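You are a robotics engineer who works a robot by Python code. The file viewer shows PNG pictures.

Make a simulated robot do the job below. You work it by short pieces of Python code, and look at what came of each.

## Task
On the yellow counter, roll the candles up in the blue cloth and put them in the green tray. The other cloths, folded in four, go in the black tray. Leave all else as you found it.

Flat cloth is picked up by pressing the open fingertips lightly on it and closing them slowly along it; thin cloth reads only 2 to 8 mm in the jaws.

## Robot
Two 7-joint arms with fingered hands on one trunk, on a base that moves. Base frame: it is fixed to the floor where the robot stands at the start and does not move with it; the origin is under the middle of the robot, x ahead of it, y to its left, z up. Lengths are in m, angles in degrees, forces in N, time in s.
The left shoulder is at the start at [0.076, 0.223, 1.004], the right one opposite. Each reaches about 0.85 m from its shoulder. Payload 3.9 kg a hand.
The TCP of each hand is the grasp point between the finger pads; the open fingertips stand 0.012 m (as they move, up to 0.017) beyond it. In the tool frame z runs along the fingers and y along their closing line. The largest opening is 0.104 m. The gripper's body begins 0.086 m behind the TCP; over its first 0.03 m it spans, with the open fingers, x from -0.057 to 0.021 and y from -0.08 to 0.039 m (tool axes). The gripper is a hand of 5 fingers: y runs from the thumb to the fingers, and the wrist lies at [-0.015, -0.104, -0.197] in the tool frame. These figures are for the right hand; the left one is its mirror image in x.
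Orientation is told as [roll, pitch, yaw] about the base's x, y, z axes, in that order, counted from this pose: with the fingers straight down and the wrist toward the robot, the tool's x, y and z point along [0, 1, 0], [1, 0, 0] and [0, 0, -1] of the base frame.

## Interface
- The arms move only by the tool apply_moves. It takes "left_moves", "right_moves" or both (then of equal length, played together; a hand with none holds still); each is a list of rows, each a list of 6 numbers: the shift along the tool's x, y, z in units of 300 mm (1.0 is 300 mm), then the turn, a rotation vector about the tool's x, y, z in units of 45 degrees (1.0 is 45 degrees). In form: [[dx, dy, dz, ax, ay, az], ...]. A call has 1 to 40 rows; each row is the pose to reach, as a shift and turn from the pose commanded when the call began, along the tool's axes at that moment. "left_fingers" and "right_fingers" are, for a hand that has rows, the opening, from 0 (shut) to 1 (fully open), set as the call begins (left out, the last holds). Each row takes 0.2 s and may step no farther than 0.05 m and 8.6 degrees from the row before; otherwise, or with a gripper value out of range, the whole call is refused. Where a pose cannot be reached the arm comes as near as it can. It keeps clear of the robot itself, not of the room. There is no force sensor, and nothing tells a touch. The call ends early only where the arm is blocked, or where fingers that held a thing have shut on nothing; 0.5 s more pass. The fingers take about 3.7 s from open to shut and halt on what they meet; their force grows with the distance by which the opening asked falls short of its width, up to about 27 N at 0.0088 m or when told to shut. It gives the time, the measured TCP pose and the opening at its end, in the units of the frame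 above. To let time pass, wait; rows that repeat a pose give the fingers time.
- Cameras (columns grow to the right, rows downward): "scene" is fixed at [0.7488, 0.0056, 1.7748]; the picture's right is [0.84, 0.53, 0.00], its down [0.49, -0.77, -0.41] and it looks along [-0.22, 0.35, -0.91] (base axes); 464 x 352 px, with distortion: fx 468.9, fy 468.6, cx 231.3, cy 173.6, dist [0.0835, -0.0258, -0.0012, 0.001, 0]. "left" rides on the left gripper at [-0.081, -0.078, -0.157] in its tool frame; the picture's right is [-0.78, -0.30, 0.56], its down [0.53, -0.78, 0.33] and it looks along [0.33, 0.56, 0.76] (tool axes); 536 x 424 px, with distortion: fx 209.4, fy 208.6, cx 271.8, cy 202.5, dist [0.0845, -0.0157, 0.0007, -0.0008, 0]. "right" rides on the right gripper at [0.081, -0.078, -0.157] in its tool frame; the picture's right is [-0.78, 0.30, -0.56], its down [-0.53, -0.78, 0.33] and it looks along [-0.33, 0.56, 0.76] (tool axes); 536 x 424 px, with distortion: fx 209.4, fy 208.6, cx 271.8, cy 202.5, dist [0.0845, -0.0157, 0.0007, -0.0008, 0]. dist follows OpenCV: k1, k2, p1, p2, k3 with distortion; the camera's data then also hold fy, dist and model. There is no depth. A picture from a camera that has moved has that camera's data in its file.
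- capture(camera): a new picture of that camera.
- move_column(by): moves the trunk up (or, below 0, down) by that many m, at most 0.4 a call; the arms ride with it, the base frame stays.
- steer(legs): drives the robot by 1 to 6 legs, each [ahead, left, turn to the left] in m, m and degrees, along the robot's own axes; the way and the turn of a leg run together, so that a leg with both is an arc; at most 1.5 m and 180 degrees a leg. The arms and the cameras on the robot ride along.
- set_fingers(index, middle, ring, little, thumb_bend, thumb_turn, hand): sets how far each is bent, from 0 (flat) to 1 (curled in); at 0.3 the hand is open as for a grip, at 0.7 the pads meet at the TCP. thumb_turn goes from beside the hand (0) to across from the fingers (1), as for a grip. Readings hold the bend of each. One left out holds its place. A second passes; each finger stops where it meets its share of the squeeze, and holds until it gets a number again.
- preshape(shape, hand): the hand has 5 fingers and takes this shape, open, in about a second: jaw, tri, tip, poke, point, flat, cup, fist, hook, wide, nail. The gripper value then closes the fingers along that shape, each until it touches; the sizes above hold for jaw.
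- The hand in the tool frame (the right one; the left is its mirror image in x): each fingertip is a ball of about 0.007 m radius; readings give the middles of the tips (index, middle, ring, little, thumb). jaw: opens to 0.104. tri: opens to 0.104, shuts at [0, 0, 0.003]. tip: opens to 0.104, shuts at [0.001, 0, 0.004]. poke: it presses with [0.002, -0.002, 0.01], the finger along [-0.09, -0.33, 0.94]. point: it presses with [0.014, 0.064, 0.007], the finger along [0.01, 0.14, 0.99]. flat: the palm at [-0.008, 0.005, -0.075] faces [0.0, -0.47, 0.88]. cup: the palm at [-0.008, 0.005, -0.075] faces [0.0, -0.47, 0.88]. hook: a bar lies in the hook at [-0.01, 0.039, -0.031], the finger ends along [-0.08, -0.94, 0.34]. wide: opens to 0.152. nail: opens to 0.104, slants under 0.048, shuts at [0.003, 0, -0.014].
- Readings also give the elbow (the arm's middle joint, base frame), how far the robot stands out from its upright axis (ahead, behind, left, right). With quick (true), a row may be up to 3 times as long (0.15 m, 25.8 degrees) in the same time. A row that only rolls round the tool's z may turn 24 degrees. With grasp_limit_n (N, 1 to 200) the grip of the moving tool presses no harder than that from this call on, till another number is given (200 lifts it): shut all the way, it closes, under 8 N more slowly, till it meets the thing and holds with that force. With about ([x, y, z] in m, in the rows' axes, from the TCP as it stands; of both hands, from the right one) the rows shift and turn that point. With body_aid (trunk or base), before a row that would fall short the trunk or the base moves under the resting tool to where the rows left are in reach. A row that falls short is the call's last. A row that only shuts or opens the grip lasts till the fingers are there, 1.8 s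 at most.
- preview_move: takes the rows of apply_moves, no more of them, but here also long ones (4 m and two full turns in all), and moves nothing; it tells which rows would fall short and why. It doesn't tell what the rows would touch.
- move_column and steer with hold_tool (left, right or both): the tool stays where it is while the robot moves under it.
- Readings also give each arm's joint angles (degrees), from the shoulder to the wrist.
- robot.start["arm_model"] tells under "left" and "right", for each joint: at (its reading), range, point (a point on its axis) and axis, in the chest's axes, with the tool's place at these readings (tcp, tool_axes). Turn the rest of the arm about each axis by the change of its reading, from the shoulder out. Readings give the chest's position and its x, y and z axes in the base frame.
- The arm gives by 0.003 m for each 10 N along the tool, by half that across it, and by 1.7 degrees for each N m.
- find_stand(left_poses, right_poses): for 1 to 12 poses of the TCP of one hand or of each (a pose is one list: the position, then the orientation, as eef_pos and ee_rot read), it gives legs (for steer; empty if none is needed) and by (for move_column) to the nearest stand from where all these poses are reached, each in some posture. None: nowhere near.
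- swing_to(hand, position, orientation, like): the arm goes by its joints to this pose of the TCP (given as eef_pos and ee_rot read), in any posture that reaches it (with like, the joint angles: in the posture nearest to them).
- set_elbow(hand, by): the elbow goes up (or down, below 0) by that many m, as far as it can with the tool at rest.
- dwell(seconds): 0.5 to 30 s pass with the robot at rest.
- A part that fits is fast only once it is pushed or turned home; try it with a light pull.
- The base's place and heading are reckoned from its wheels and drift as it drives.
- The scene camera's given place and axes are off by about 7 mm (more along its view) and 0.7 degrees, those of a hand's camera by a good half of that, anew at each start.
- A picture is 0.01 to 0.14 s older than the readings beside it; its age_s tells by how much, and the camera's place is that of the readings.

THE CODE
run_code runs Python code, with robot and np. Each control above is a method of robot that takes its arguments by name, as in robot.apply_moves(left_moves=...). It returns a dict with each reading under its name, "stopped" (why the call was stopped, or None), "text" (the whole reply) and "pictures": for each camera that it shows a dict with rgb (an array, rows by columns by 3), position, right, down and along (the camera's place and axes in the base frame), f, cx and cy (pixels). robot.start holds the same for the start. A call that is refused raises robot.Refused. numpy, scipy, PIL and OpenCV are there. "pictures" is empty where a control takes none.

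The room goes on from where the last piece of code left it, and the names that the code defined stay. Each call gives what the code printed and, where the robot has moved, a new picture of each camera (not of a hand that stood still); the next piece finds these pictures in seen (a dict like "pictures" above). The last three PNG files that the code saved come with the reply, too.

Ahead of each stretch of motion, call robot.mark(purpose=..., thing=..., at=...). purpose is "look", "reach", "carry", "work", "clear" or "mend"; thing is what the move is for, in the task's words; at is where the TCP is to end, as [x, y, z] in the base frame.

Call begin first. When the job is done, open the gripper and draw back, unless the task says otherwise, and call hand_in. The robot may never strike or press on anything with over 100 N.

Request:
begin()

```text
The code runs in /workdir/runs/start0.
time: 0.0
left_eef_pos: [0.6171, 0.2235, 0.9577]
left_ee_rot: [0.0, 0.0, -0.1]
left_gripper_width: 0.1038
left_shape: jaw
left_bend: [0.3, 0.3, 0.3, 0.3, 0.3, 0.97]
left_fingertips: [[-0.0054, 0.0576, 0.0037], [0.0116, 0.0598, 0.0033], [0.0278, 0.0602, 0.0002], [0.042, 0.0569, -0.0183], [-0.0004, -0.0589, 0.002]]
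left_joint angles: [97.9, 40.3, -53.1, 93.9, 59.2, -97.2, 41.0]
left_elbow: [0.336, 0.423, 0.991]
right_eef_pos: [0.5793, 0.0063, 0.9585]
right_ee_rot: [0.1, 0.3, 0.0]
right_gripper_width: 0.1038
right_shape: jaw
right_bend: [0.3, 0.3, 0.3, 0.3, 0.3, 0.97]
right_fingertips: [[0.0067, 0.0577, 0.0028], [-0.0111, 0.0592, 0.0042], [-0.0276, 0.0588, 0.0004], [-0.042, 0.0566, -0.0187], [0.0001, -0.059, 0.002]]
right_joint angles: [113.3, 14.7, -75.0, 89.7, -116.2, 96.6, -109.9]
right_elbow: [0.392, -0.287, 1.065]
trunk travel left (down, up): [-0.135, 0.257]
robot x, y, heading: [0.0002, -0.0041, 0.0]
stands out: [0.69, 0.44, 0.5, 0.35]
chest position: [0.0404, 0.0011, 1.0127]
chest axes: [[0.9721, -0.0003, -0.2346], [0.0, 1.0, -0.0011], [0.2346, 0.001, 0.9721]]
at 0 s; pictures: scene, right, left
```

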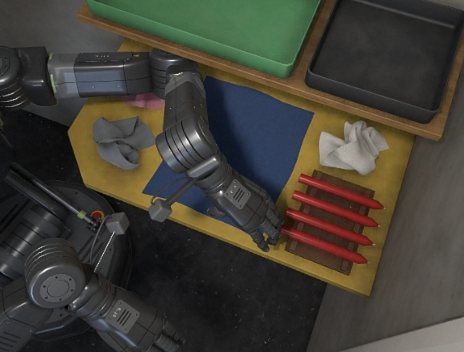

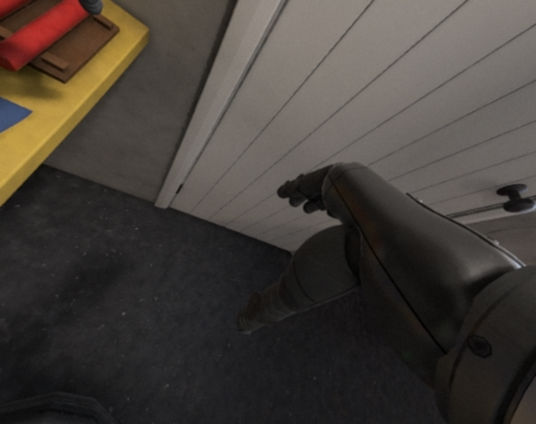

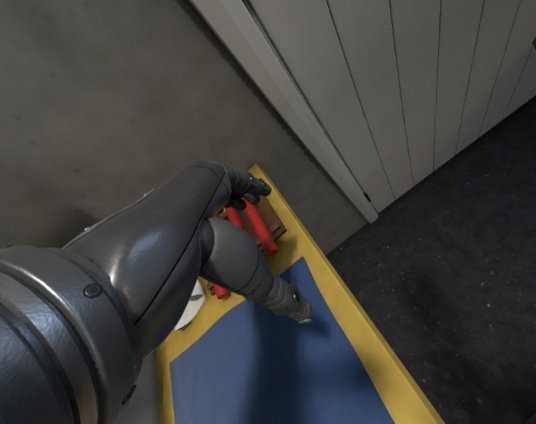

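```python
import numpy as np, cv2, json
from PIL import Image
st=robot.start
print(st.keys())
for k,v in st['pictures'].items():
    print(k,{a:(b if a!='rgb' else b.shape) for a,b in v.items()})
print(json.dumps(st['arm_model'],default=str))
print(st['text'])
def save(p,name,s=3,crop=None):
    im=p['rgb'] if isinstance(p,dict) else p
    if crop: im=im[crop[1]:crop[3],crop[0]:crop[2]]
    Image.fromarray(cv2.resize(im,None,fx=s,fy=s,interpolation=cv2.INTER_CUBIC)).save(name)
save(st['pictures']['scene'],'s.png',3)
save(st['pictures']['left'],'l.png',2.5)
save(st['pictures']['right'],'r.png',2.5)
```

```text
dict_keys(['stopped', 'text', 'time', 'left_eef_pos', 'left_ee_rot', 'left_gripper_width', 'left_shape', 'left_bend', 'left_fingertips', 'left_joint angles', 'left_elbow', 'right_eef_pos', 'right_ee_rot', 'right_gripper_width', 'right_shape', 'right_bend', 'right_fingertips', 'right_joint angles', 'right_elbow', 'trunk travel left (down, up)', 'robot x, y, heading', 'stands out', 'chest position', 'chest axes', 'pictures', 'arm_model'])
scene {'position': array([0.7488, 0.0056, 1.7748]), 'right': array([0.845 , 0.5347, 0.    ]), 'down': array([ 0.4877, -0.7707, -0.4101]), 'along': array([-0.2193,  0.3466, -0.912 ]), 'f': 468.9, 'cx': 231.3, 'cy': 173.6, 'fy': 468.6, 'dist': array([ 0.0835, -0.0258, -0.0012,  0.001 ,  0.    ]), 'model': 'radial', 'age_s': 0.09, 'rgb': (352, 464, 3)}
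right {'position': array([0.5017, 0.0869, 1.1156]), 'right': array([ 0.2988, -0.7771,  0.5538]), 'down': array([-0.7785, -0.5342, -0.3296]), 'along': array([ 0.552 , -0.3326, -0.7646]), 'f': 209.4, 'cx': 271.8, 'cy': 202.5, 'fy': 208.6, 'dist': array([ 0.0845, -0.0157,  0.0007, -0.0008,  0.    ]), 'model': 'radial', 'age_s': 0.022, 'rgb': (424, 536, 3)}
left {'position': array([0.5386, 0.142 , 1.1153]), 'right': array([-0.2981, -0.7763, -0.5555]), 'down': array([-0.7763,  0.5358, -0.3322]), 'along': array([ 0.5554,  0.3323, -0.7623]), 'f': 209.4, 'cx': 271.8, 'cy': 202.5, 'fy': 208.6, 'dist': array([ 0.0845, -0.0157,  0.0007, -0.0008,  0.    ]), 'model': 'radial', 'age_s': 0.032, 'rgb': (424, 536, 3)}
{"left": {"at": [97.92, 40.33, -53.11, 93.92, 59.19, -97.23, 41.03], "range": [[-66.0, 170.0], [-23.0, 147.0], [-147.0, 147.0], [2.0, 144.0], [-164.0, 164.0], [-115.0, 115.0], [-172.0, 172.0]], "point": [[0.0366, 0.1525, 0.0002], [0.0366, 0.222, 0.0003], [0.1107, 0.2856, 0.0109], [0.2923, 0.4218, 0.0491], [0.3443, 0.3707, 0.1158], [0.4215, 0.2364, 0.251], [0.4641, 0.2364, 0.2162]], "axis": [[0.0002, -1.0, -0.001], [-0.141, -0.0011, 0.99], [-0.7546, -0.6473, -0.1082], [0.4975, -0.4567, -0.7375], [-0.3754, 0.6531, -0.6577], [-0.4168, -0.7528, -0.5096], [-0.774, 0.0, 0.6332]], "slides": [false, false, false, false, false, false, false], "tcp": [0.5697, 0.2215, 0.0842], "tool_axes": [[0.0015, 1.0, 0.0019], [0.9715, -0.0019, 0.2371], [0.2371, 0.0015, -0.9715]]}, "right": {"at": [113.31, 14.66, -74.95, 89.7, -116.24, 96.64, -109.91], "range": [[-66.0, 170.0], [-23.0, 147.0], [-147.0, 147.0], [2.0, 144.0], [-164.0, 164.0], [-115.0, 115.0], [-172.0, 172.0]], "point": [[0.0367, -0.1546, -0.0001], [0.0367, -0.2241, -0.0001], [0.1239, -0.249, 0.0377], [0.3298, -0.2884, 0.1328], [0.3596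, -0.2033, 0.1733], [0.3853, -0.0116, 0.2429], [0.4278, -0.0114, 0.2079]], "axis": [[0.0002, -1.0, -0.001], [0.3986, 0.001, -0.9171], [0.8873, -0.2533, 0.3854], [-0.4452, -0.2522, 0.8592], [0.1251, 0.9326, 0.3385], [-0.5985, 0.343, -0.7239], [0.7715, 0.0036, -0.6362]], "slides": [false, false, false, false, false, false, false], "tcp": [0.5329, 0.0043, 0.0755], "tool_axes": [[-0.001, 1.0, 0.0044], [0.9724, 0.0, 0.2333], [0.2333, 0.0045, -0.9724]]}}
time: 0.0
left_eef_pos: [0.6171, 0.2235, 0.9577]
left_ee_rot: [0.0, 0.0, -0.1]
left_gripper_width: 0.1038
left_shape: jaw
left_bend: [0.3, 0.3, 0.3, 0.3, 0.3, 0.97]
left_fingertips: [[-0.0054, 0.0576, 0.0037], [0.0116, 0.0598, 0.0033], [0.0278, 0.0602, 0.0002], [0.042, 0.0569, -0.0183], [-0.0004, -0.0589, 0.002]]
left_joint angles: [97.9, 40.3, -53.1, 93.9, 59.2, -97.2, 41.0]
left_elbow: [0.336, 0.423, 0.991]
right_eef_pos: [0.5793, 0.0063, 0.9585]
right_ee_rot: [0.1, 0.3, 0.0]
right_gripper_width: 0.1038
right_shape: jaw
right_bend: [0.3, 0.3, 0.3, 0.3, 0.3, 0.97]
right_fingertips: [[0.0067, 0.0577, 0.0028], [-0.0111, 0.0592, 0.0042], [-0.0276, 0.0588, 0.0004], [-0.042, 0.0566, -0.0187], [0.0001, -0.059, 0.002]]
right_joint angles: [113.3, 14.7, -75.0, 89.7, -116.2, 96.6, -109.9]
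right_elbow: [0.392, -0.287, 1.065]
trunk travel left (down, up): [-0.135, 0.257]
robot x, y, heading: [0.0002, -0.0041, 0.0]
stands out: [0.69, 0.44, 0.5, 0.35]
chest position: [0.0404, 0.0011, 1.0127]
chest axes: [[0.9721, -0.0003, -0.2346], [0.0, 1.0, -0.0011], [0.2346, 0.001, 0.9721]]
at 0 s; pictures: s.png, l.png, r.png
```

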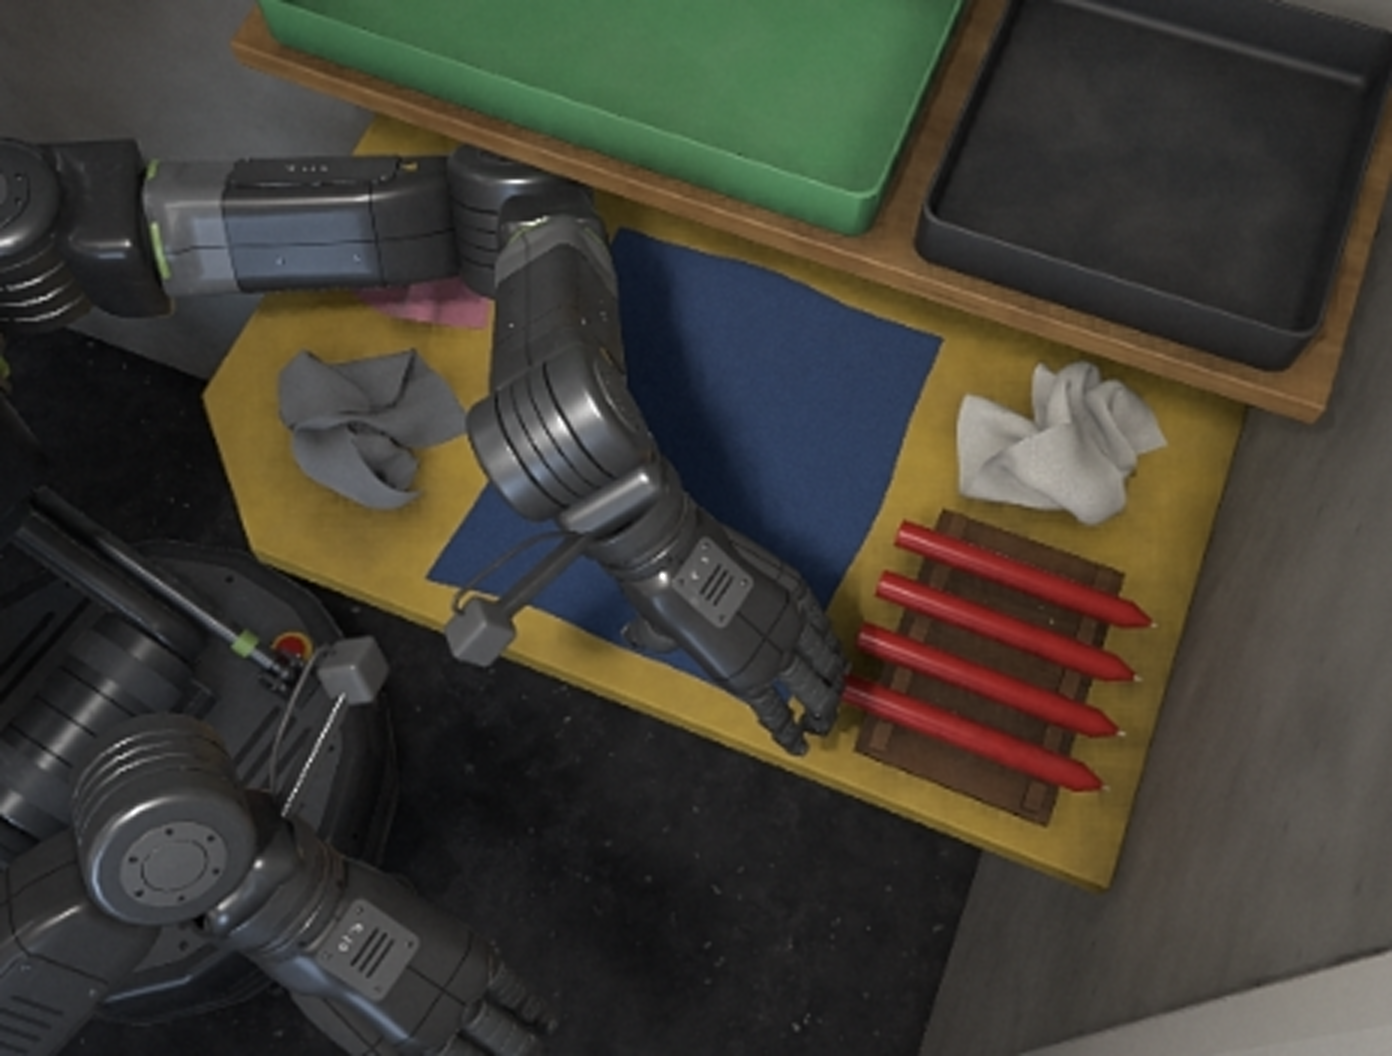

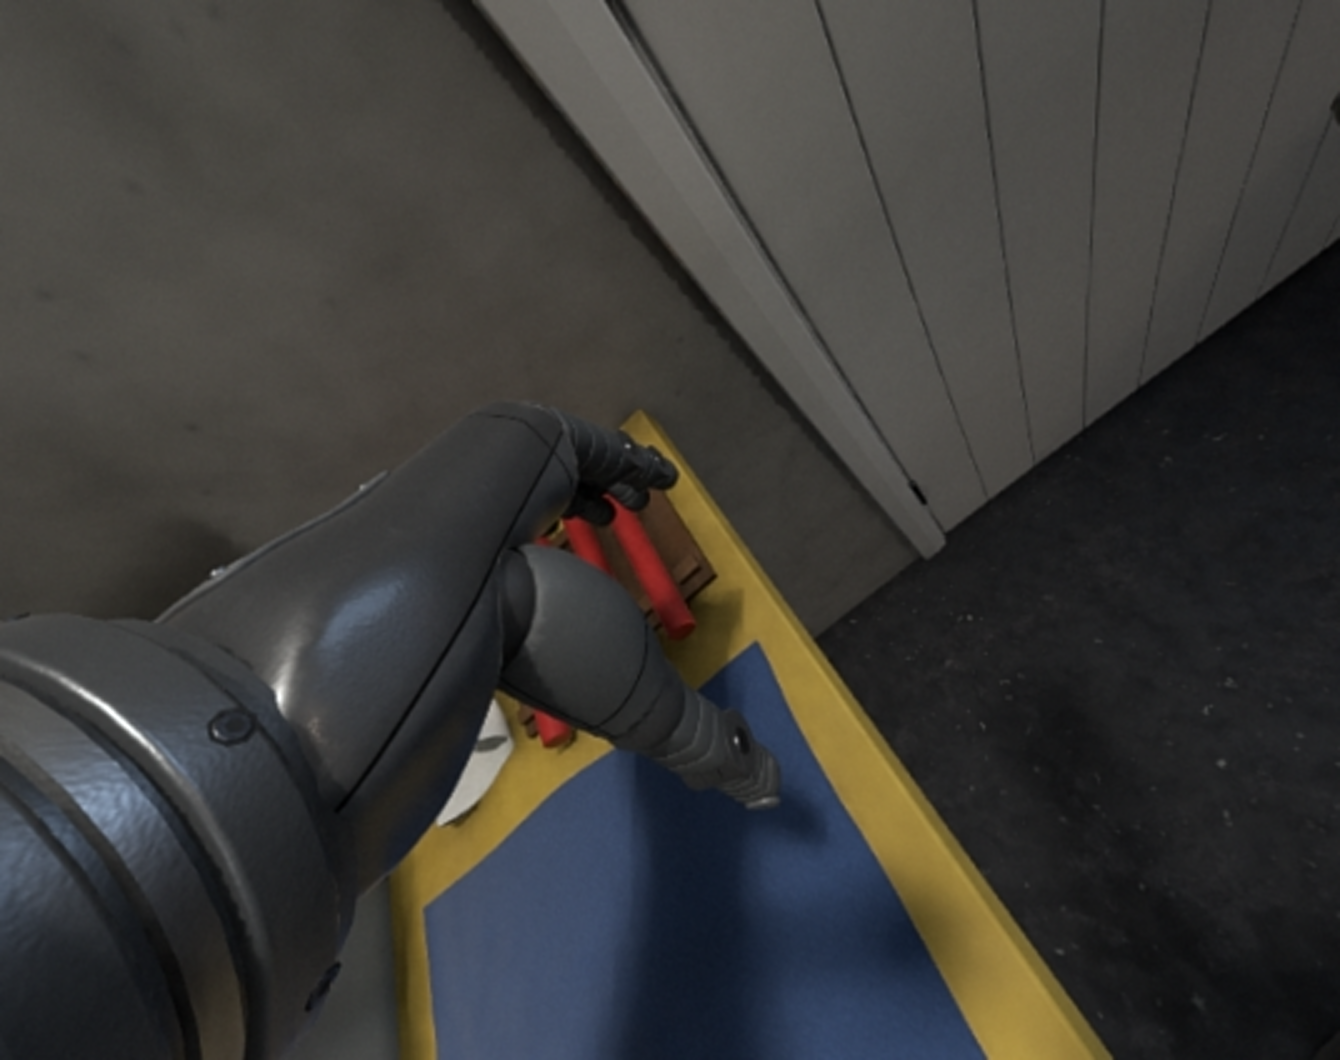

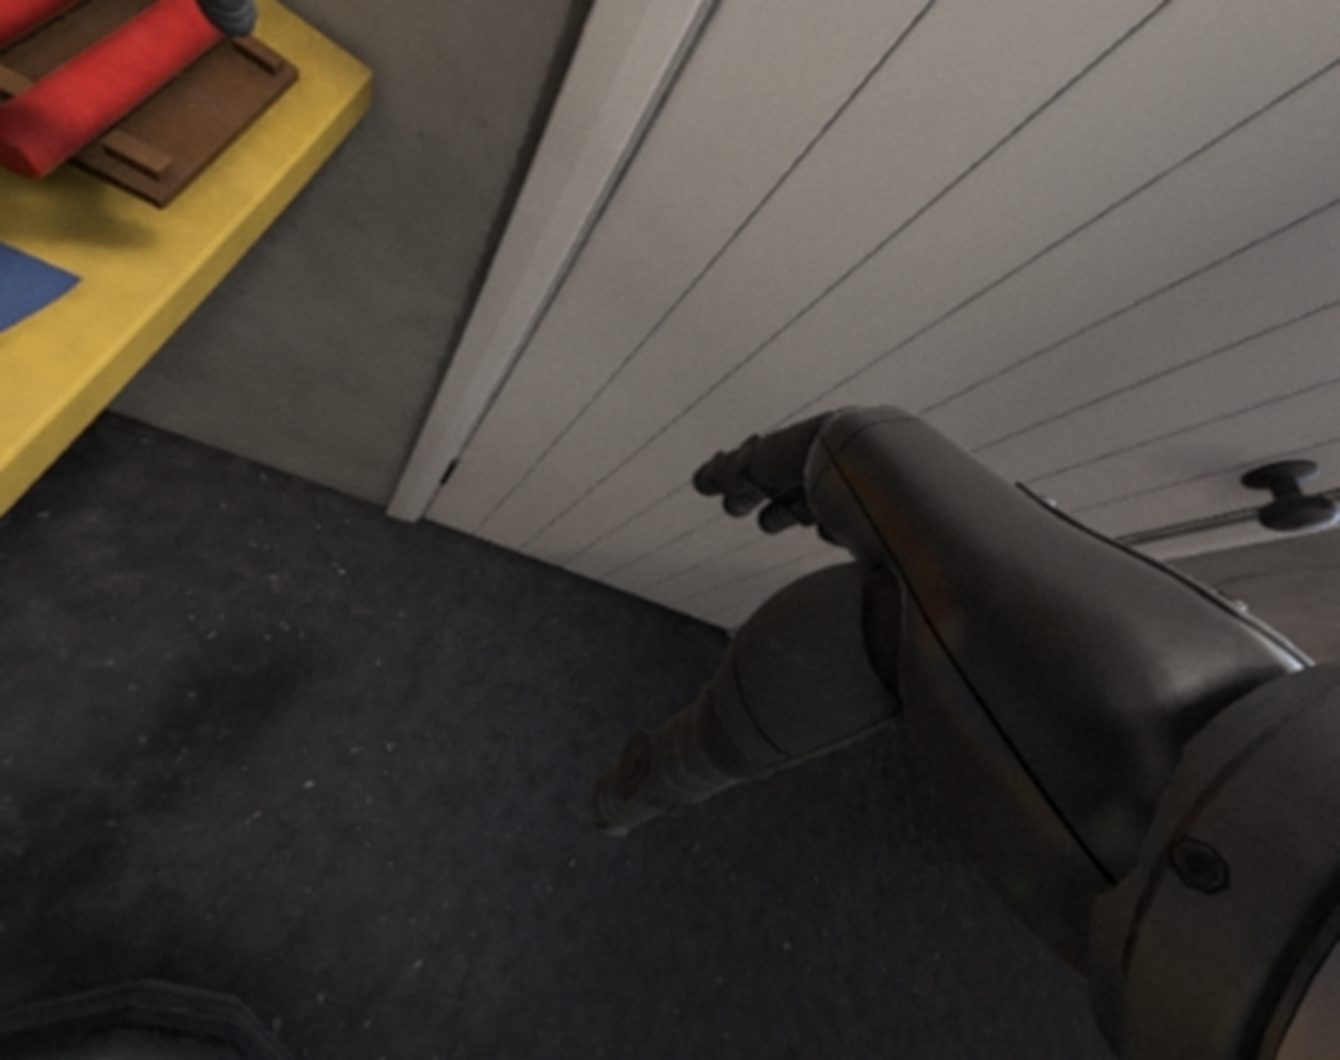

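```python
from scipy.spatial.transform import Rotation as Rot
def K(p): return np.array([[p['f'],0,p['cx']],[0,p.get('fy',p['f']),p['cy']],[0,0,1.]])
def Rc(p): return np.array([p['right'],p['down'],p['along']])
def ray(p,u,v):
    n=cv2.undistortPoints(np.array([[[u,v]]],float),K(p),np.array(p['dist']))[0,0]
    d=Rc(p).T@np.array([n[0],n[1],1]); return np.array(p['position']),d/np.linalg.norm(d)
def onz(p,u,v,z):
    o,d=ray(p,u,v); return o+d*(z-o[2])/d[2]
def tri(*obs):
    A=np.zeros((3,3));b=np.zeros(3);rs=[]
    for p,u,v in obs:
        o,d=ray(p,u,v);M=np.eye(3)-np.outer(d,d);A+=M;b+=M@o;rs.append((o,M))
    x=np.linalg.solve(A,b);return x,[round(float(np.linalg.norm(M@(x-o))),4) for o,M in rs]
def proj(p,X):
    X=np.atleast_2d(np.array(X,float)); c=(X-p['position'])@Rc(p).T
    uv,_=cv2.projectPoints(c,np.zeros(3),np.zeros(3),K(p),np.array(p['dist']));return uv[:,0,:]
np.set_printoptions(precision=4,suppress=True,linewidth=160)
S0,L0,R0=[st['pictures'][k] for k in('scene','left','right')]
def c(u,v,s): return ((u+.5)/s-.5,(v+.5)/s-.5)
print('corner',tri((S0,*c(1113,872,3)),(R0,*c(372,72,2.5)),(L0,*c(640,410,2.5))))
print('blue near right',tri((R0,*c(80,281,2.5)),(L0,*c(757,641,2.5))))
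print('blue far right',tri((S0,*c(942,340,3)),(L0,*c(425,908,2.5))))
print('board corner',tri((S0,*c(857,750,3)),(R0,*c(162,205,2.5)),(L0,*c(716,577,2.5))))
print('board corner2',tri((S0,*c(1047,824,3)),(R0,*c(298,72,2.5))))
print('candle end',tri((R0,*c(22,160,2.5)),(L0,*c(682,628,2.5))))
print('candle4 end',tri((S0,*c(900,535,3)),(L0,*c(556,738,2.5))))
print('door floor',tri((R0,*c(388,516,2.5)),(L0,*c(925,558,2.5))))
print('door floor',onz(R0,*c(388,516,2.5),0),onz(L0,*c(925,558,2.5),0),onz(R0,*c(108,410,2.5),0),onz(R0,*c(728,632,2.5),0),onz(L0,*c(1340,240,2.5),0),onz(L0,*c(820,635,2.5),0))
print('scene floor', onz(S0,*c(980,850,3),0),onz(S0,*c(920,1050,3),0),onz(S0,*c(205,380,3),0),onz(S0,*c(60,325,3),0))
```

```text
corner (array([0.8949, 0.2953, 0.7939]), [0.0136, 0.0045, 0.0096])
blue near right (array([0.636 , 0.2557, 0.8215]), [0.0022, 0.0022])
blue far right (array([0.5947, 0.6297, 0.7787]), [0.0018, 0.0018])
board corner (array([0.7062, 0.2842, 0.7908]), [0.0061, 0.0018, 0.0068])
board corner2 (array([0.842 , 0.3091, 0.8001]), [0.0037, 0.0037])
candle end (array([0.6649, 0.2959, 0.8306]), [0.0008, 0.0008])
candle4 end (array([0.6534, 0.4468, 0.8005]), [0.0032, 0.0032])
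door floor (array([ 0.9143,  0.1736, -0.046 ]), [0.0049, 0.0049])
door floor [0.8934 0.172  0.    ] [0.904  0.1705 0.    ] [0.8383 0.5706 0.    ] [ 1.0555 -0.6594  0.    ] [ 1.053  -0.5881  0.    ] [0.8633 0.4319 0.    ]
scene floor [0.861 0.491 0.   ] [0.9076 0.2471 0.    ] [-0.391   0.4925  0.    ] [-0.624   0.4516  0.    ]
at 0 s; pictures: none, as the robot has not moved
```

```python
def topdown(p,z,x0,x1,y0,y1,res=0.001,name=None,grid=0.05,marks=None):
    xs=np.arange(x0,x1,res);ys=np.arange(y1,y0,-res)
    X,Y=np.meshgrid(xs,ys);P=np.stack([X.ravel(),Y.ravel(),np.full(X.size,z)],1)
    cc=(P-p['position'])@Rc(p).T
    xn=cc[:,0]/cc[:,2];yn=cc[:,1]/cc[:,2];r2=xn**2+yn**2;k1,k2,p1,p2,k3=p['dist']
    f=1+k1*r2+k2*r2**2
    u=(xn*f+2*p1*xn*yn+p2*(r2+2*xn**2))*p['f']+p['cx'];v=(yn*f+p1*(r2+2*yn**2)+2*p2*xn*yn)*p['fy']+p['cy']
    bad=(cc[:,2]<0.01)|(r2>3.2);u[bad]=-10;v[bad]=-10
    im=cv2.remap(p['rgb'],u.reshape(X.shape).astype('f4'),v.reshape(X.shape).astype('f4'),cv2.INTER_CUBIC)
    im=np.ascontiguousarray(im)
    if grid:
        ov=im.copy()
        for gx in np.arange(np.ceil(x0/grid)*grid,x1,grid):
            a=int(round((gx-x0)/res));cv2.line(ov,(a,0),(a,im.shape[0]),(255,255,255),1)
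        for gy in np.arange(np.ceil(y0/grid)*grid,y1,grid):
            a=int(round((y1-gy)/res));cv2.line(ov,(0,a),(im.shape[1],a),(255,255,255),1)
        im=cv2.addWeighted(ov,0.22,im,0.78,0)
        for gx in np.arange(np.ceil(x0/grid)*grid,x1,grid):
            a=int(round((gx-x0)/res));cv2.putText(im,'%.2f'%gx,(a-14,12),0,0.38,(0,255,255),1)
        for gy in np.arange(np.ceil(y0/grid)*grid,y1,grid):
            a=int(round((y1-gy)/res));cv2.putText(im,'%.2f'%gy,(0,a+4),0,0.38,(0,255,255),1)
    if marks is not None:
        for m in marks: cv2.circle(im,(int((m[0]-x0)/res),int((y1-m[1])/res)),4,(255,0,255),1)
    if name: Image.fromarray(im).save(name)
    return im
topdown(S0,0.79,-0.2,1.1,-0.2,1.0,0.001,'t.png');
```

```text
at 0 s; pictures: t.png
```

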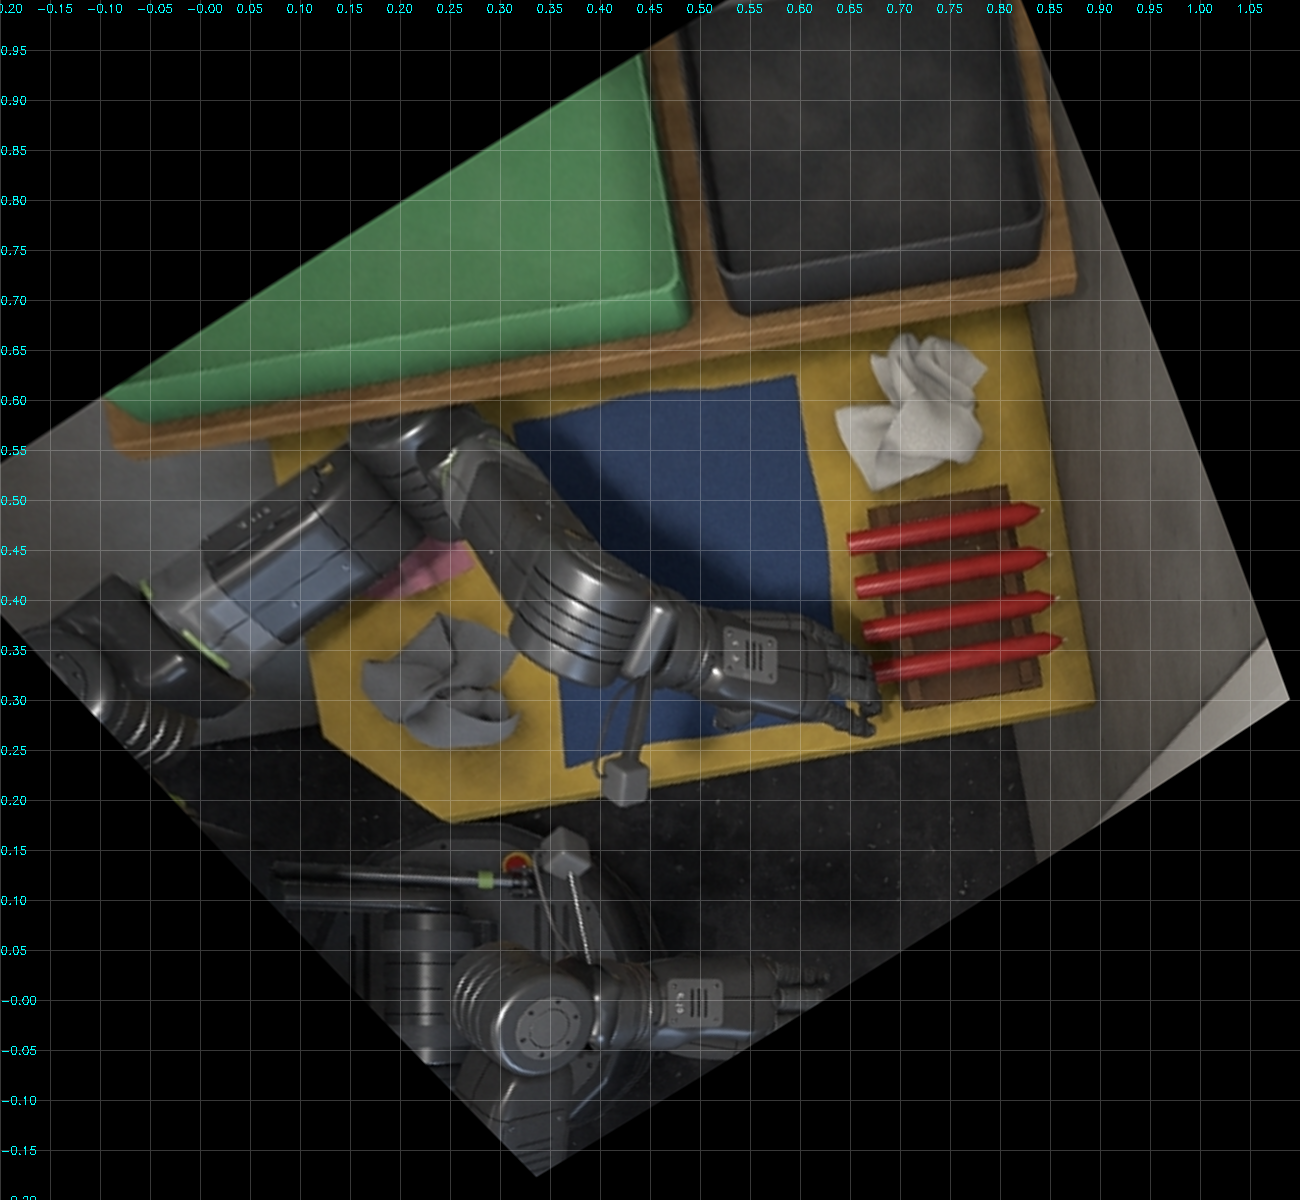

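```python
print([a for a in dir(robot) if not a.startswith('_')])
r=robot.preview_move(left_moves=[[0,-0.3,0,0,0,0]])
print(r)
th=np.radians(10.3); CU=np.array([np.cos(th),np.sin(th),0]); CV=np.array([-np.sin(th),np.cos(th),0]); C0=np.array([0.895,0.298,0])
def W(u,v,z): return C0+u*CU+v*CV+np.array([0,0,z])
def UV(p): p=np.array(p)-C0; return np.array([p@CU,p@CV,p[2]])
r=robot.find_stand(left_poses=[list(W(-0.55,0.05,0.8))+[0,0,100],list(W(-0.55,0.25,0.8))+[0,0,100]],right_poses=[list(W(-0.13,0.05,0.82))+[0,0,100],list(W(-0.3,0.25,0.8))+[0,0,100]])
print(r)
save(S0,'a.png',6,(230,90,430,300))
save(S0,'b.png',6,(50,20,250,210))
```

```text
['Refused', 'start']
{'stopped': None, 'text': 'every row is in reach\nleft fingertips at the last pose, as now bent (base frame): [[0.584, 0.217, 0.956], [0.585, 0.234, 0.955], [0.586, 0.251, 0.959], [0.583, 0.266, 0.978], [0.467, 0.223, 0.957]]', 'every row is in reach': '', 'left fingertips at the last pose, as now bent (base frame)': [[0.584, 0.217, 0.956], [0.585, 0.234, 0.955], [0.586, 0.251, 0.959], [0.583, 0.266, 0.978], [0.467, 0.223, 0.957]], 'pictures': {}}
{'stopped': None, 'text': 'legs: [[0.15, 0.0, 0.0], [0.0, 0.0, 60.0]]\nby: 0.0', 'legs': [[0.15, 0.0, 0.0], [0.0, 0.0, 60.0]], 'by': 0.0, 'pictures': {}}
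at 0 s; pictures: scene, a.png, b.png
```

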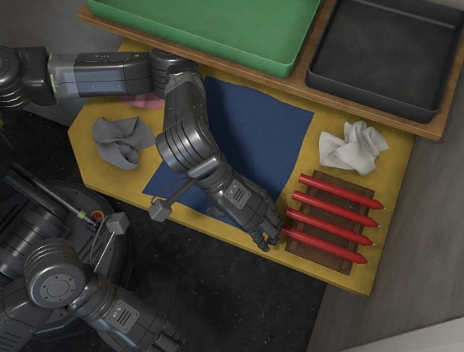

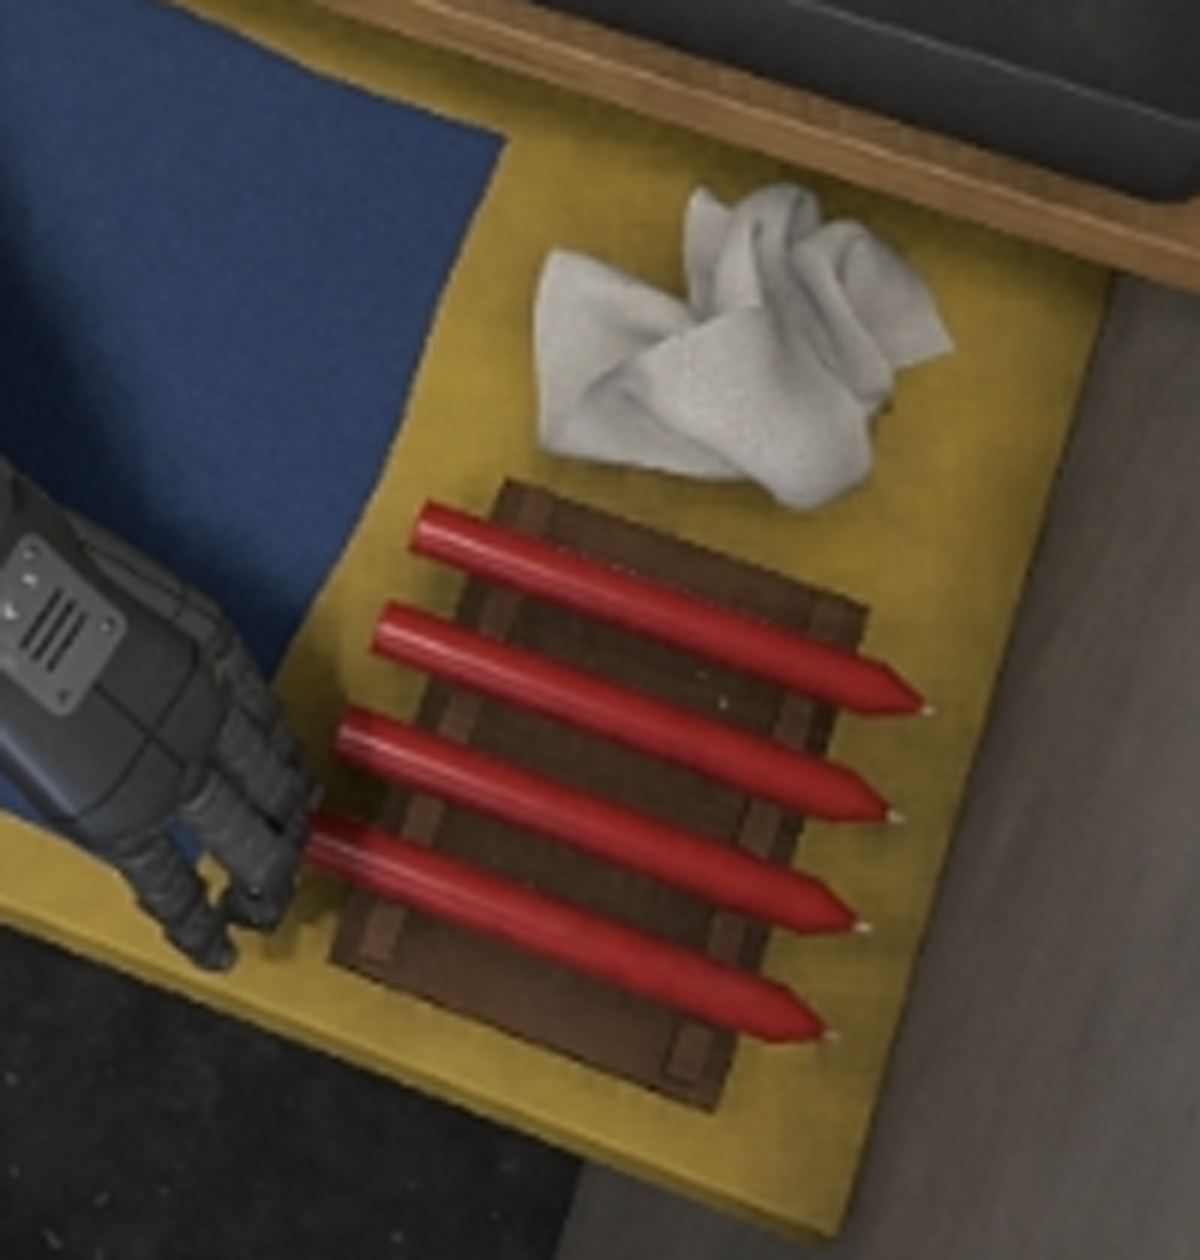

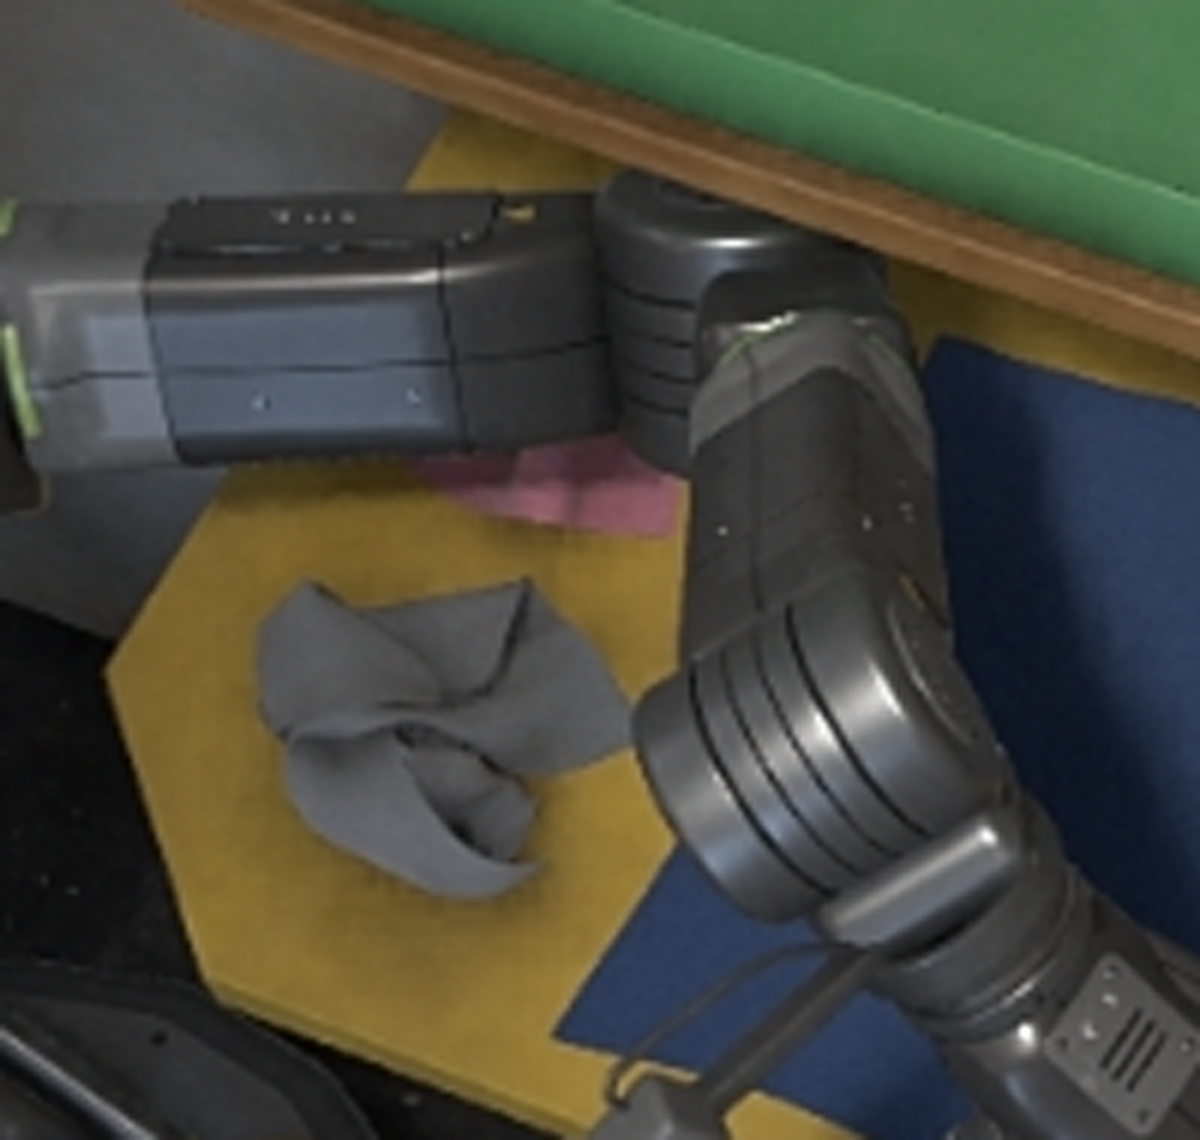

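```python
def bright(p,g=0.6):
    q=dict(p);q['rgb']=(255*(p['rgb']/255.)**g).astype('u1');return q
a=topdown(bright(R0),0,-0.8,1.3,-1.3,0.8,0.003,None,0.2)
b=topdown(bright(L0),0,-0.8,1.3,-1.3,0.8,0.003,None,0.2)
cc=topdown(bright(S0),0,-0.8,1.3,-1.3,0.8,0.003,None,0.2)
Image.fromarray(np.hstack([a,b,cc])).save('t.png')
for z in [1.0,1.05,1.08,1.1,1.13,1.16]:
    print(z,[UV(onz(S0,*c(u,v,3),z))[:2].round(3) for u,v in [(1322,405),(235,45),(1390,150),(1390,35),(1300,15),(1310,335),(925,205),(875,195)]])
print('knob',[UV(onz(R0,*c(1295,510,2.5),z)) for z in (0.9,0.95,1.0,1.03)])
```

```text
1.0 [array([0.002, 0.279]), array([-0.762,  0.279]), array([0.001, 0.487]), array([-0.019,  0.584]), array([-0.08 ,  0.581]), array([-0.016,  0.327]), array([-0.272,  0.334]), array([-0.305,  0.329])]
1.05 [array([-0.011,  0.245]), array([-0.725,  0.245]), array([-0.012,  0.439]), array([-0.031,  0.53 ]), array([-0.088,  0.527]), array([-0.027,  0.289]), array([-0.267,  0.295]), array([-0.298,  0.291])]
1.08 [array([-0.018,  0.224]), array([-0.703,  0.224]), array([-0.02,  0.41]), array([-0.038,  0.497]), array([-0.092,  0.494]), array([-0.034,  0.266]), array([-0.264,  0.272]), array([-0.294,  0.268])]
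1.1 [array([-0.024,  0.21 ]), array([-0.689,  0.21 ]), array([-0.025,  0.39 ]), array([-0.042,  0.475]), array([-0.095,  0.472]), array([-0.039,  0.251]), array([-0.262,  0.257]), array([-0.291,  0.253])]
1.13 [array([-0.031,  0.189]), array([-0.667,  0.189]), array([-0.032,  0.362]), array([-0.049,  0.442]), array([-0.1 ,  0.44]), array([-0.046,  0.228]), array([-0.259,  0.234]), array([-0.287,  0.23 ])]
1.16 [array([-0.039,  0.168]), array([-0.645,  0.168]), array([-0.04 ,  0.333]), array([-0.056,  0.41 ]), array([-0.104,  0.407]), array([-0.053,  0.205]), array([-0.256,  0.211]), array([-0.283,  0.207])]
knob [array([ 0.4411, -1.8994,  0.9   ]), array([ 0.2403, -1.4908,  0.95  ]), array([ 0.0395, -1.0822,  1.    ]), array([-0.0809, -0.837 ,  1.03  ])]
at 0 s; pictures: none, as the robot has not moved
```

View /workdir/runs/start0/t.png

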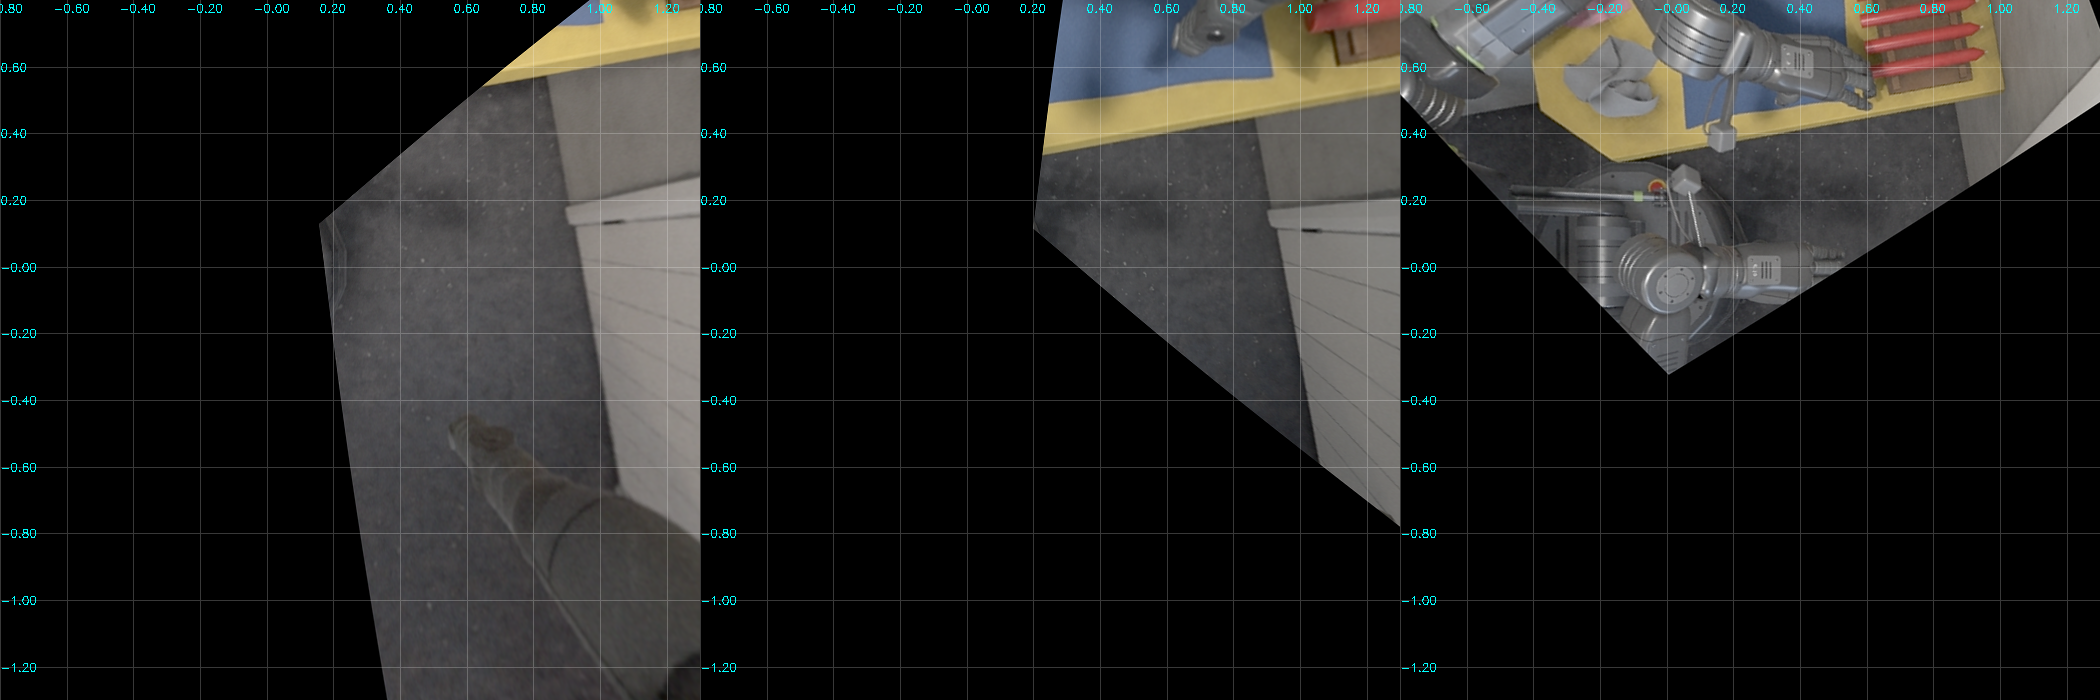

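```python
from scipy.optimize import least_squares
AM=st['arm_model']
RB=np.array([[0,1,0],[1,0,0],[0,0,-1.]]).T
def Rrpy(rpy): return Rot.from_euler('xyz',rpy,degrees=True).as_matrix()@RB
def rpyR(R): return Rot.from_matrix(R@RB.T).as_euler('xyz',degrees=True)
def rodr(a,t):
    Kx=np.array([[0,-a[2],a[1]],[a[2],0,-a[0]],[-a[1],a[0],0]]);return np.eye(3)+np.sin(t)*Kx+(1-np.cos(t))*Kx@Kx
MM={h:dict(at=np.array(AM[h]['at']),pt=np.array(AM[h]['point']),ax=np.array([np.array(a)/np.linalg.norm(a) for a in AM[h]['axis']]),tcp=np.array(AM[h]['tcp']),R=np.array(AM[h]['tool_axes']).T,rg=np.array(AM[h]['range'])) for h in('left','right')}
def fk(h,q,ch):
    m=MM[h];R=np.eye(3);t=np.zeros(3);pts=[]
    for i in range(7):
        pts.append(R@m['pt'][i]+t)
        Ri=rodr(m['ax'][i],np.radians(q[i]-m['at'][i]));t=R@(m['pt'][i]-Ri@m['pt'][i])+t;R=R@Ri
    cp,cR=ch
    return cp+cR@(R@m['tcp']+t),cR@R@m['R'],np.array([cp+cR@p for p in pts])
def chest(r): return np.array(r['chest position']),np.array(r['chest axes']).T
for h in MM: 
    p,R,pts=fk(h,st[h+'_joint angles'],chest(st));print(p,rpyR(R),pts[3],pts[5])
def ikall(h,p,R,ch,n=25,seed=0):
    rng=np.random.default_rng(seed);m=MM[h];out=[]
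    for k in range(n):
        q0=rng.uniform(m['rg'][:,0],m['rg'][:,1]) if k%2 else np.clip(m['at']+rng.normal(0,30,7),m['rg'][:,0]+1,m['rg'][:,1]-1)
        def f(q):
            a,b,_=fk(h,q,ch);return np.r_[a-p,0.2*Rot.from_matrix(b@R.T).as_rotvec()]
        s=least_squares(f,q0,bounds=(m['rg'][:,0],m['rg'][:,1]),max_nfev=60,x_scale=50)
        if s.cost<1e-7: out.append((s.x,fk(h,s.x,ch)[2][3]))
    return out
def mkchest(u,v,head,dz,pitch=13.6,fwd=0.04):
    Rz=Rot.from_euler('z',head,degrees=True).as_matrix()
    return W(u,v,0)+Rz@np.array([fwd,0,1.0127+dz]),Rz@Rot.from_euler('y',pitch,degrees=True).as_matrix()
for (u,v,hd,dz) in [(-0.5,-0.40,100.3,0.2),(-0.55,-0.40,90,0.2)]:
    ch=mkchest(u,v,hd,dz);print(u,v,hd,dz)
    for tu,tv in [(-0.135,0.05),(-0.135,0.19),(-0.38,0.1)]:
        sol=ikall('right',W(tu,tv,0.815),Rrpy([0,0,100.3]),ch,16)
        sol.sort(key=lambda s:UV(s[1])[0]);print(' ',tu,tv)
        for q,e in sol[::2]: print('    ',UV(e).round(2),q.round(0))
```

```text
[0.614  0.2222 0.9605] [ 0.0051 -0.1408 -0.1643] [0.3362 0.4227 0.9913] [0.5091 0.2375 1.1574]
[0.5762 0.0051 0.9607] [ 0.2002  0.1228 -0.0245] [ 0.3921 -0.2875  1.0647] [ 0.4722 -0.0106  1.1581]
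-0.5 -0.4 100.3 0.2
  -0.135 0.05
     [-0.16 -0.33  0.9 ] [  8.  20.  17. 117.  27. -79.  -5.]
     [-0.05 -0.11  1.3 ] [-47. 135.  -2. 117. -14. -33. 148.]
     [ 0.04 -0.26  1.17] [  76.   80.  -98.  117. -153.   39. -110.]
  -0.135 0.19
     [-0.15 -0.2   0.92] [ 33.  22.   5.  89.  23. -74.  -5.]
     [-0.08 -0.07  1.27] [-58. 142.  15.  89.  13. -14. 127.]
     [ 0.   -0.16  1.14] [  82.   61.  -95.   89. -131.   37. -130.]
  -0.38 0.1
     [-0.39 -0.28  0.9 ] [ 17. -21.  -1. 113. -19. -78.  -7.]
     [-0.09 -0.06  1.14] [  91.   37. -112.  113. -153.   68.  -82.]
     [-0.08 -0.11  1.04] [  65.   39.  -81.  113. -159.   77. -103.]
-0.55 -0.4 90 0.2
  -0.135 0.05
     [-0.05 -0.35  1.02] [ 28.  55. -27. 105.  43. -56.  21.]
     [-0.01 -0.32  1.09] [  51.   67.  -60.  105. -136.   44. -143.]
  -0.135 0.19
     [-0.29 -0.04  1.23] [110.  -8. 144.  74. 119.  37.  75.]
     [-0.09 -0.22  1.01] [ 55.  38. -40.  74.  45. -55.  10.]
     [-0.05 -0.19  1.12] [  82.   48.  -90.   74. -118.   36. -151.]
  -0.38 0.1
     [-0.42 -0.28  0.91] [ 22. -21.  -3. 106. -15. -78. -13.]
     [-0.15 -0.22  0.96] [  47.   27.  -55.  106. -164.   77. -133.]
     [-0.11 -0.12  1.12] [  88.   32. -108.  106. -150.   61.  -94.]
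at 0 s; pictures: none, as the robot has not moved
```

```python
import itertools
_cnt=itertools.count(1)
def nm(t='i'): return '%s%03d.png'%(t,next(_cnt))
LAST=st; CMD={}
def pose(r,h): return np.array(r[h+'_eef_pos']),Rrpy(r[h+'_ee_rot'])
def sync(r=None,hs=('left','right')):
    r=r or LAST
    for h in hs: CMD[h]=pose(r,h)
def rep(r):
    global LAST
    if 'left_eef_pos' in r: LAST=r
    print('t',r.get('time'),'stopped',r['stopped'])
    for h in('left','right'):
        if h+'_eef_pos' in r:
            print(' ',h,'uvz',UV(r[h+'_eef_pos']).round(4),'rot',r[h+'_ee_rot'],'w',r[h+'_gripper_width'],'elb',UV(r[h+'_elbow']).round(2),'q',np.round(r[h+'_joint angles']).astype(int).tolist())
    return r
robot.mark(purpose='reach',thing='candles',at=[0.72,0.02,1.15])
r=rep(robot.steer(legs=[[0.10,-0.25,0]]));print(r['text'])
if not r['stopped']:
    r=rep(robot.move_column(by=0.22));print(r['text'])
```

```text
t 2.4 stopped None
  left uvz [-0.2348 -0.2865  0.9577] rot [0.0, 0.1, -0.1] w 0.1038 elb [-0.48 -0.04  0.99] q [98, 40, -53, 94, 59, -97, 41]
  right uvz [-0.3105 -0.494   0.9581] rot [0.1, 0.4, 0.0] w 0.1038 elb [-0.55 -0.75  1.06] q [113, 15, -75, 90, -116, 97, -110]
time: 2.4
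left_eef_pos: [0.7152, -0.0259, 0.9577]
left_ee_rot: [0.0, 0.1, -0.1]
left_gripper_width: 0.1038
left_shape: jaw
left_bend: [0.3, 0.3, 0.3, 0.3, 0.3, 0.97]
left_fingertips: [[-0.0054, 0.0576, 0.0037], [0.0116, 0.0598, 0.0033], [0.0278, 0.0602, 0.0002], [0.042, 0.0569, -0.0183], [-0.0004, -0.0589, 0.002]]
left_joint angles: [97.9, 40.3, -53.1, 93.9, 59.3, -97.3, 41.0]
left_elbow: [0.434, 0.174, 0.991]
right_eef_pos: [0.6778, -0.2436, 0.9581]
right_ee_rot: [0.1, 0.4, 0.0]
right_gripper_width: 0.1038
right_shape: jaw
right_bend: [0.3, 0.3, 0.3, 0.3, 0.3, 0.97]
right_fingertips: [[0.0067, 0.0577, 0.0028], [-0.0111, 0.0592, 0.0042], [-0.0276, 0.0588, 0.0004], [-0.042, 0.0566, -0.0187], [0.0001, -0.059, 0.002]]
right_joint angles: [113.3, 14.7, -75.0, 89.6, -116.2, 96.6, -110.0]
right_elbow: [0.49, -0.536, 1.065]
trunk travel left (down, up): [-0.135, 0.257]
robot x, y, heading: [0.0983, -0.25, -0.2]
stands out: [0.69, 0.44, 0.5, 0.36]
chest position: [0.1386, -0.2483, 1.0126]
chest axes: [[0.972, -0.0004, -0.2349], [0.0003, 1.0, -0.0005], [0.2349, 0.0004, 0.972]]
t 5.7 stopped None
  left uvz [-0.2342 -0.2859  1.1767] rot [0.0, 0.1, -0.1] w 0.1038 elb [-0.52 -0.09  1.19] q [78, 27, -39, 78, 43, -97, 27]
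  right uvz [-0.3102 -0.4934  1.1771] rot [0.1, 0.2, 0.0] w 0.1038 elb [-0.61 -0.72  1.33] q [106, 12, -88, 75, -110, 82, -116]
time: 5.7
left_eef_pos: [0.7157, -0.0252, 1.1767]
left_ee_rot: [0.0, 0.1, -0.1]
left_gripper_width: 0.1038
left_shape: jaw
left_bend: [0.3, 0.3, 0.3, 0.3, 0.3, 0.97]
left_fingertips: [[-0.0054, 0.0576, 0.0037], [0.0116, 0.0598, 0.0033], [0.0278, 0.0602, 0.0002], [0.042, 0.0569, -0.0183], [-0.0004, -0.0589, 0.002]]
left_joint angles: [77.6, 27.2, -39.0, 77.6, 43.2, -97.4, 26.7]
left_elbow: [0.403, 0.113, 1.191]
right_eef_pos: [0.678, -0.2429, 1.1771]
right_ee_rot: [0.1, 0.2, 0.0]
right_gripper_width: 0.1038
right_shape: jaw
right_bend: [0.3, 0.3, 0.3, 0.3, 0.3, 0.97]
right_fingertips: [[0.0067, 0.0577, 0.0028], [-0.0111, 0.0592, 0.0042], [-0.0276, 0.0588, 0.0004], [-0.042, 0.0566, -0.0187], [0.0001, -0.059, 0.002]]
right_joint angles: [105.7, 11.8, -88.3, 74.7, -109.8, 81.8, -115.9]
right_elbow: [0.423, -0.519, 1.327]
trunk travel left (down, up): [-0.355, 0.037]
robot x, y, heading: [0.0983, -0.2501, -0.2]
stands out: [0.69, 0.33, 0.44, 0.34]
chest position: [0.073, -0.2477, 1.2405]
chest axes: [[1.0, 0.0, -0.0086], [0.0, 1.0, -0.001], [0.0086, 0.001, 1.0]]
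at 6 s; pictures: scene, right, left
```

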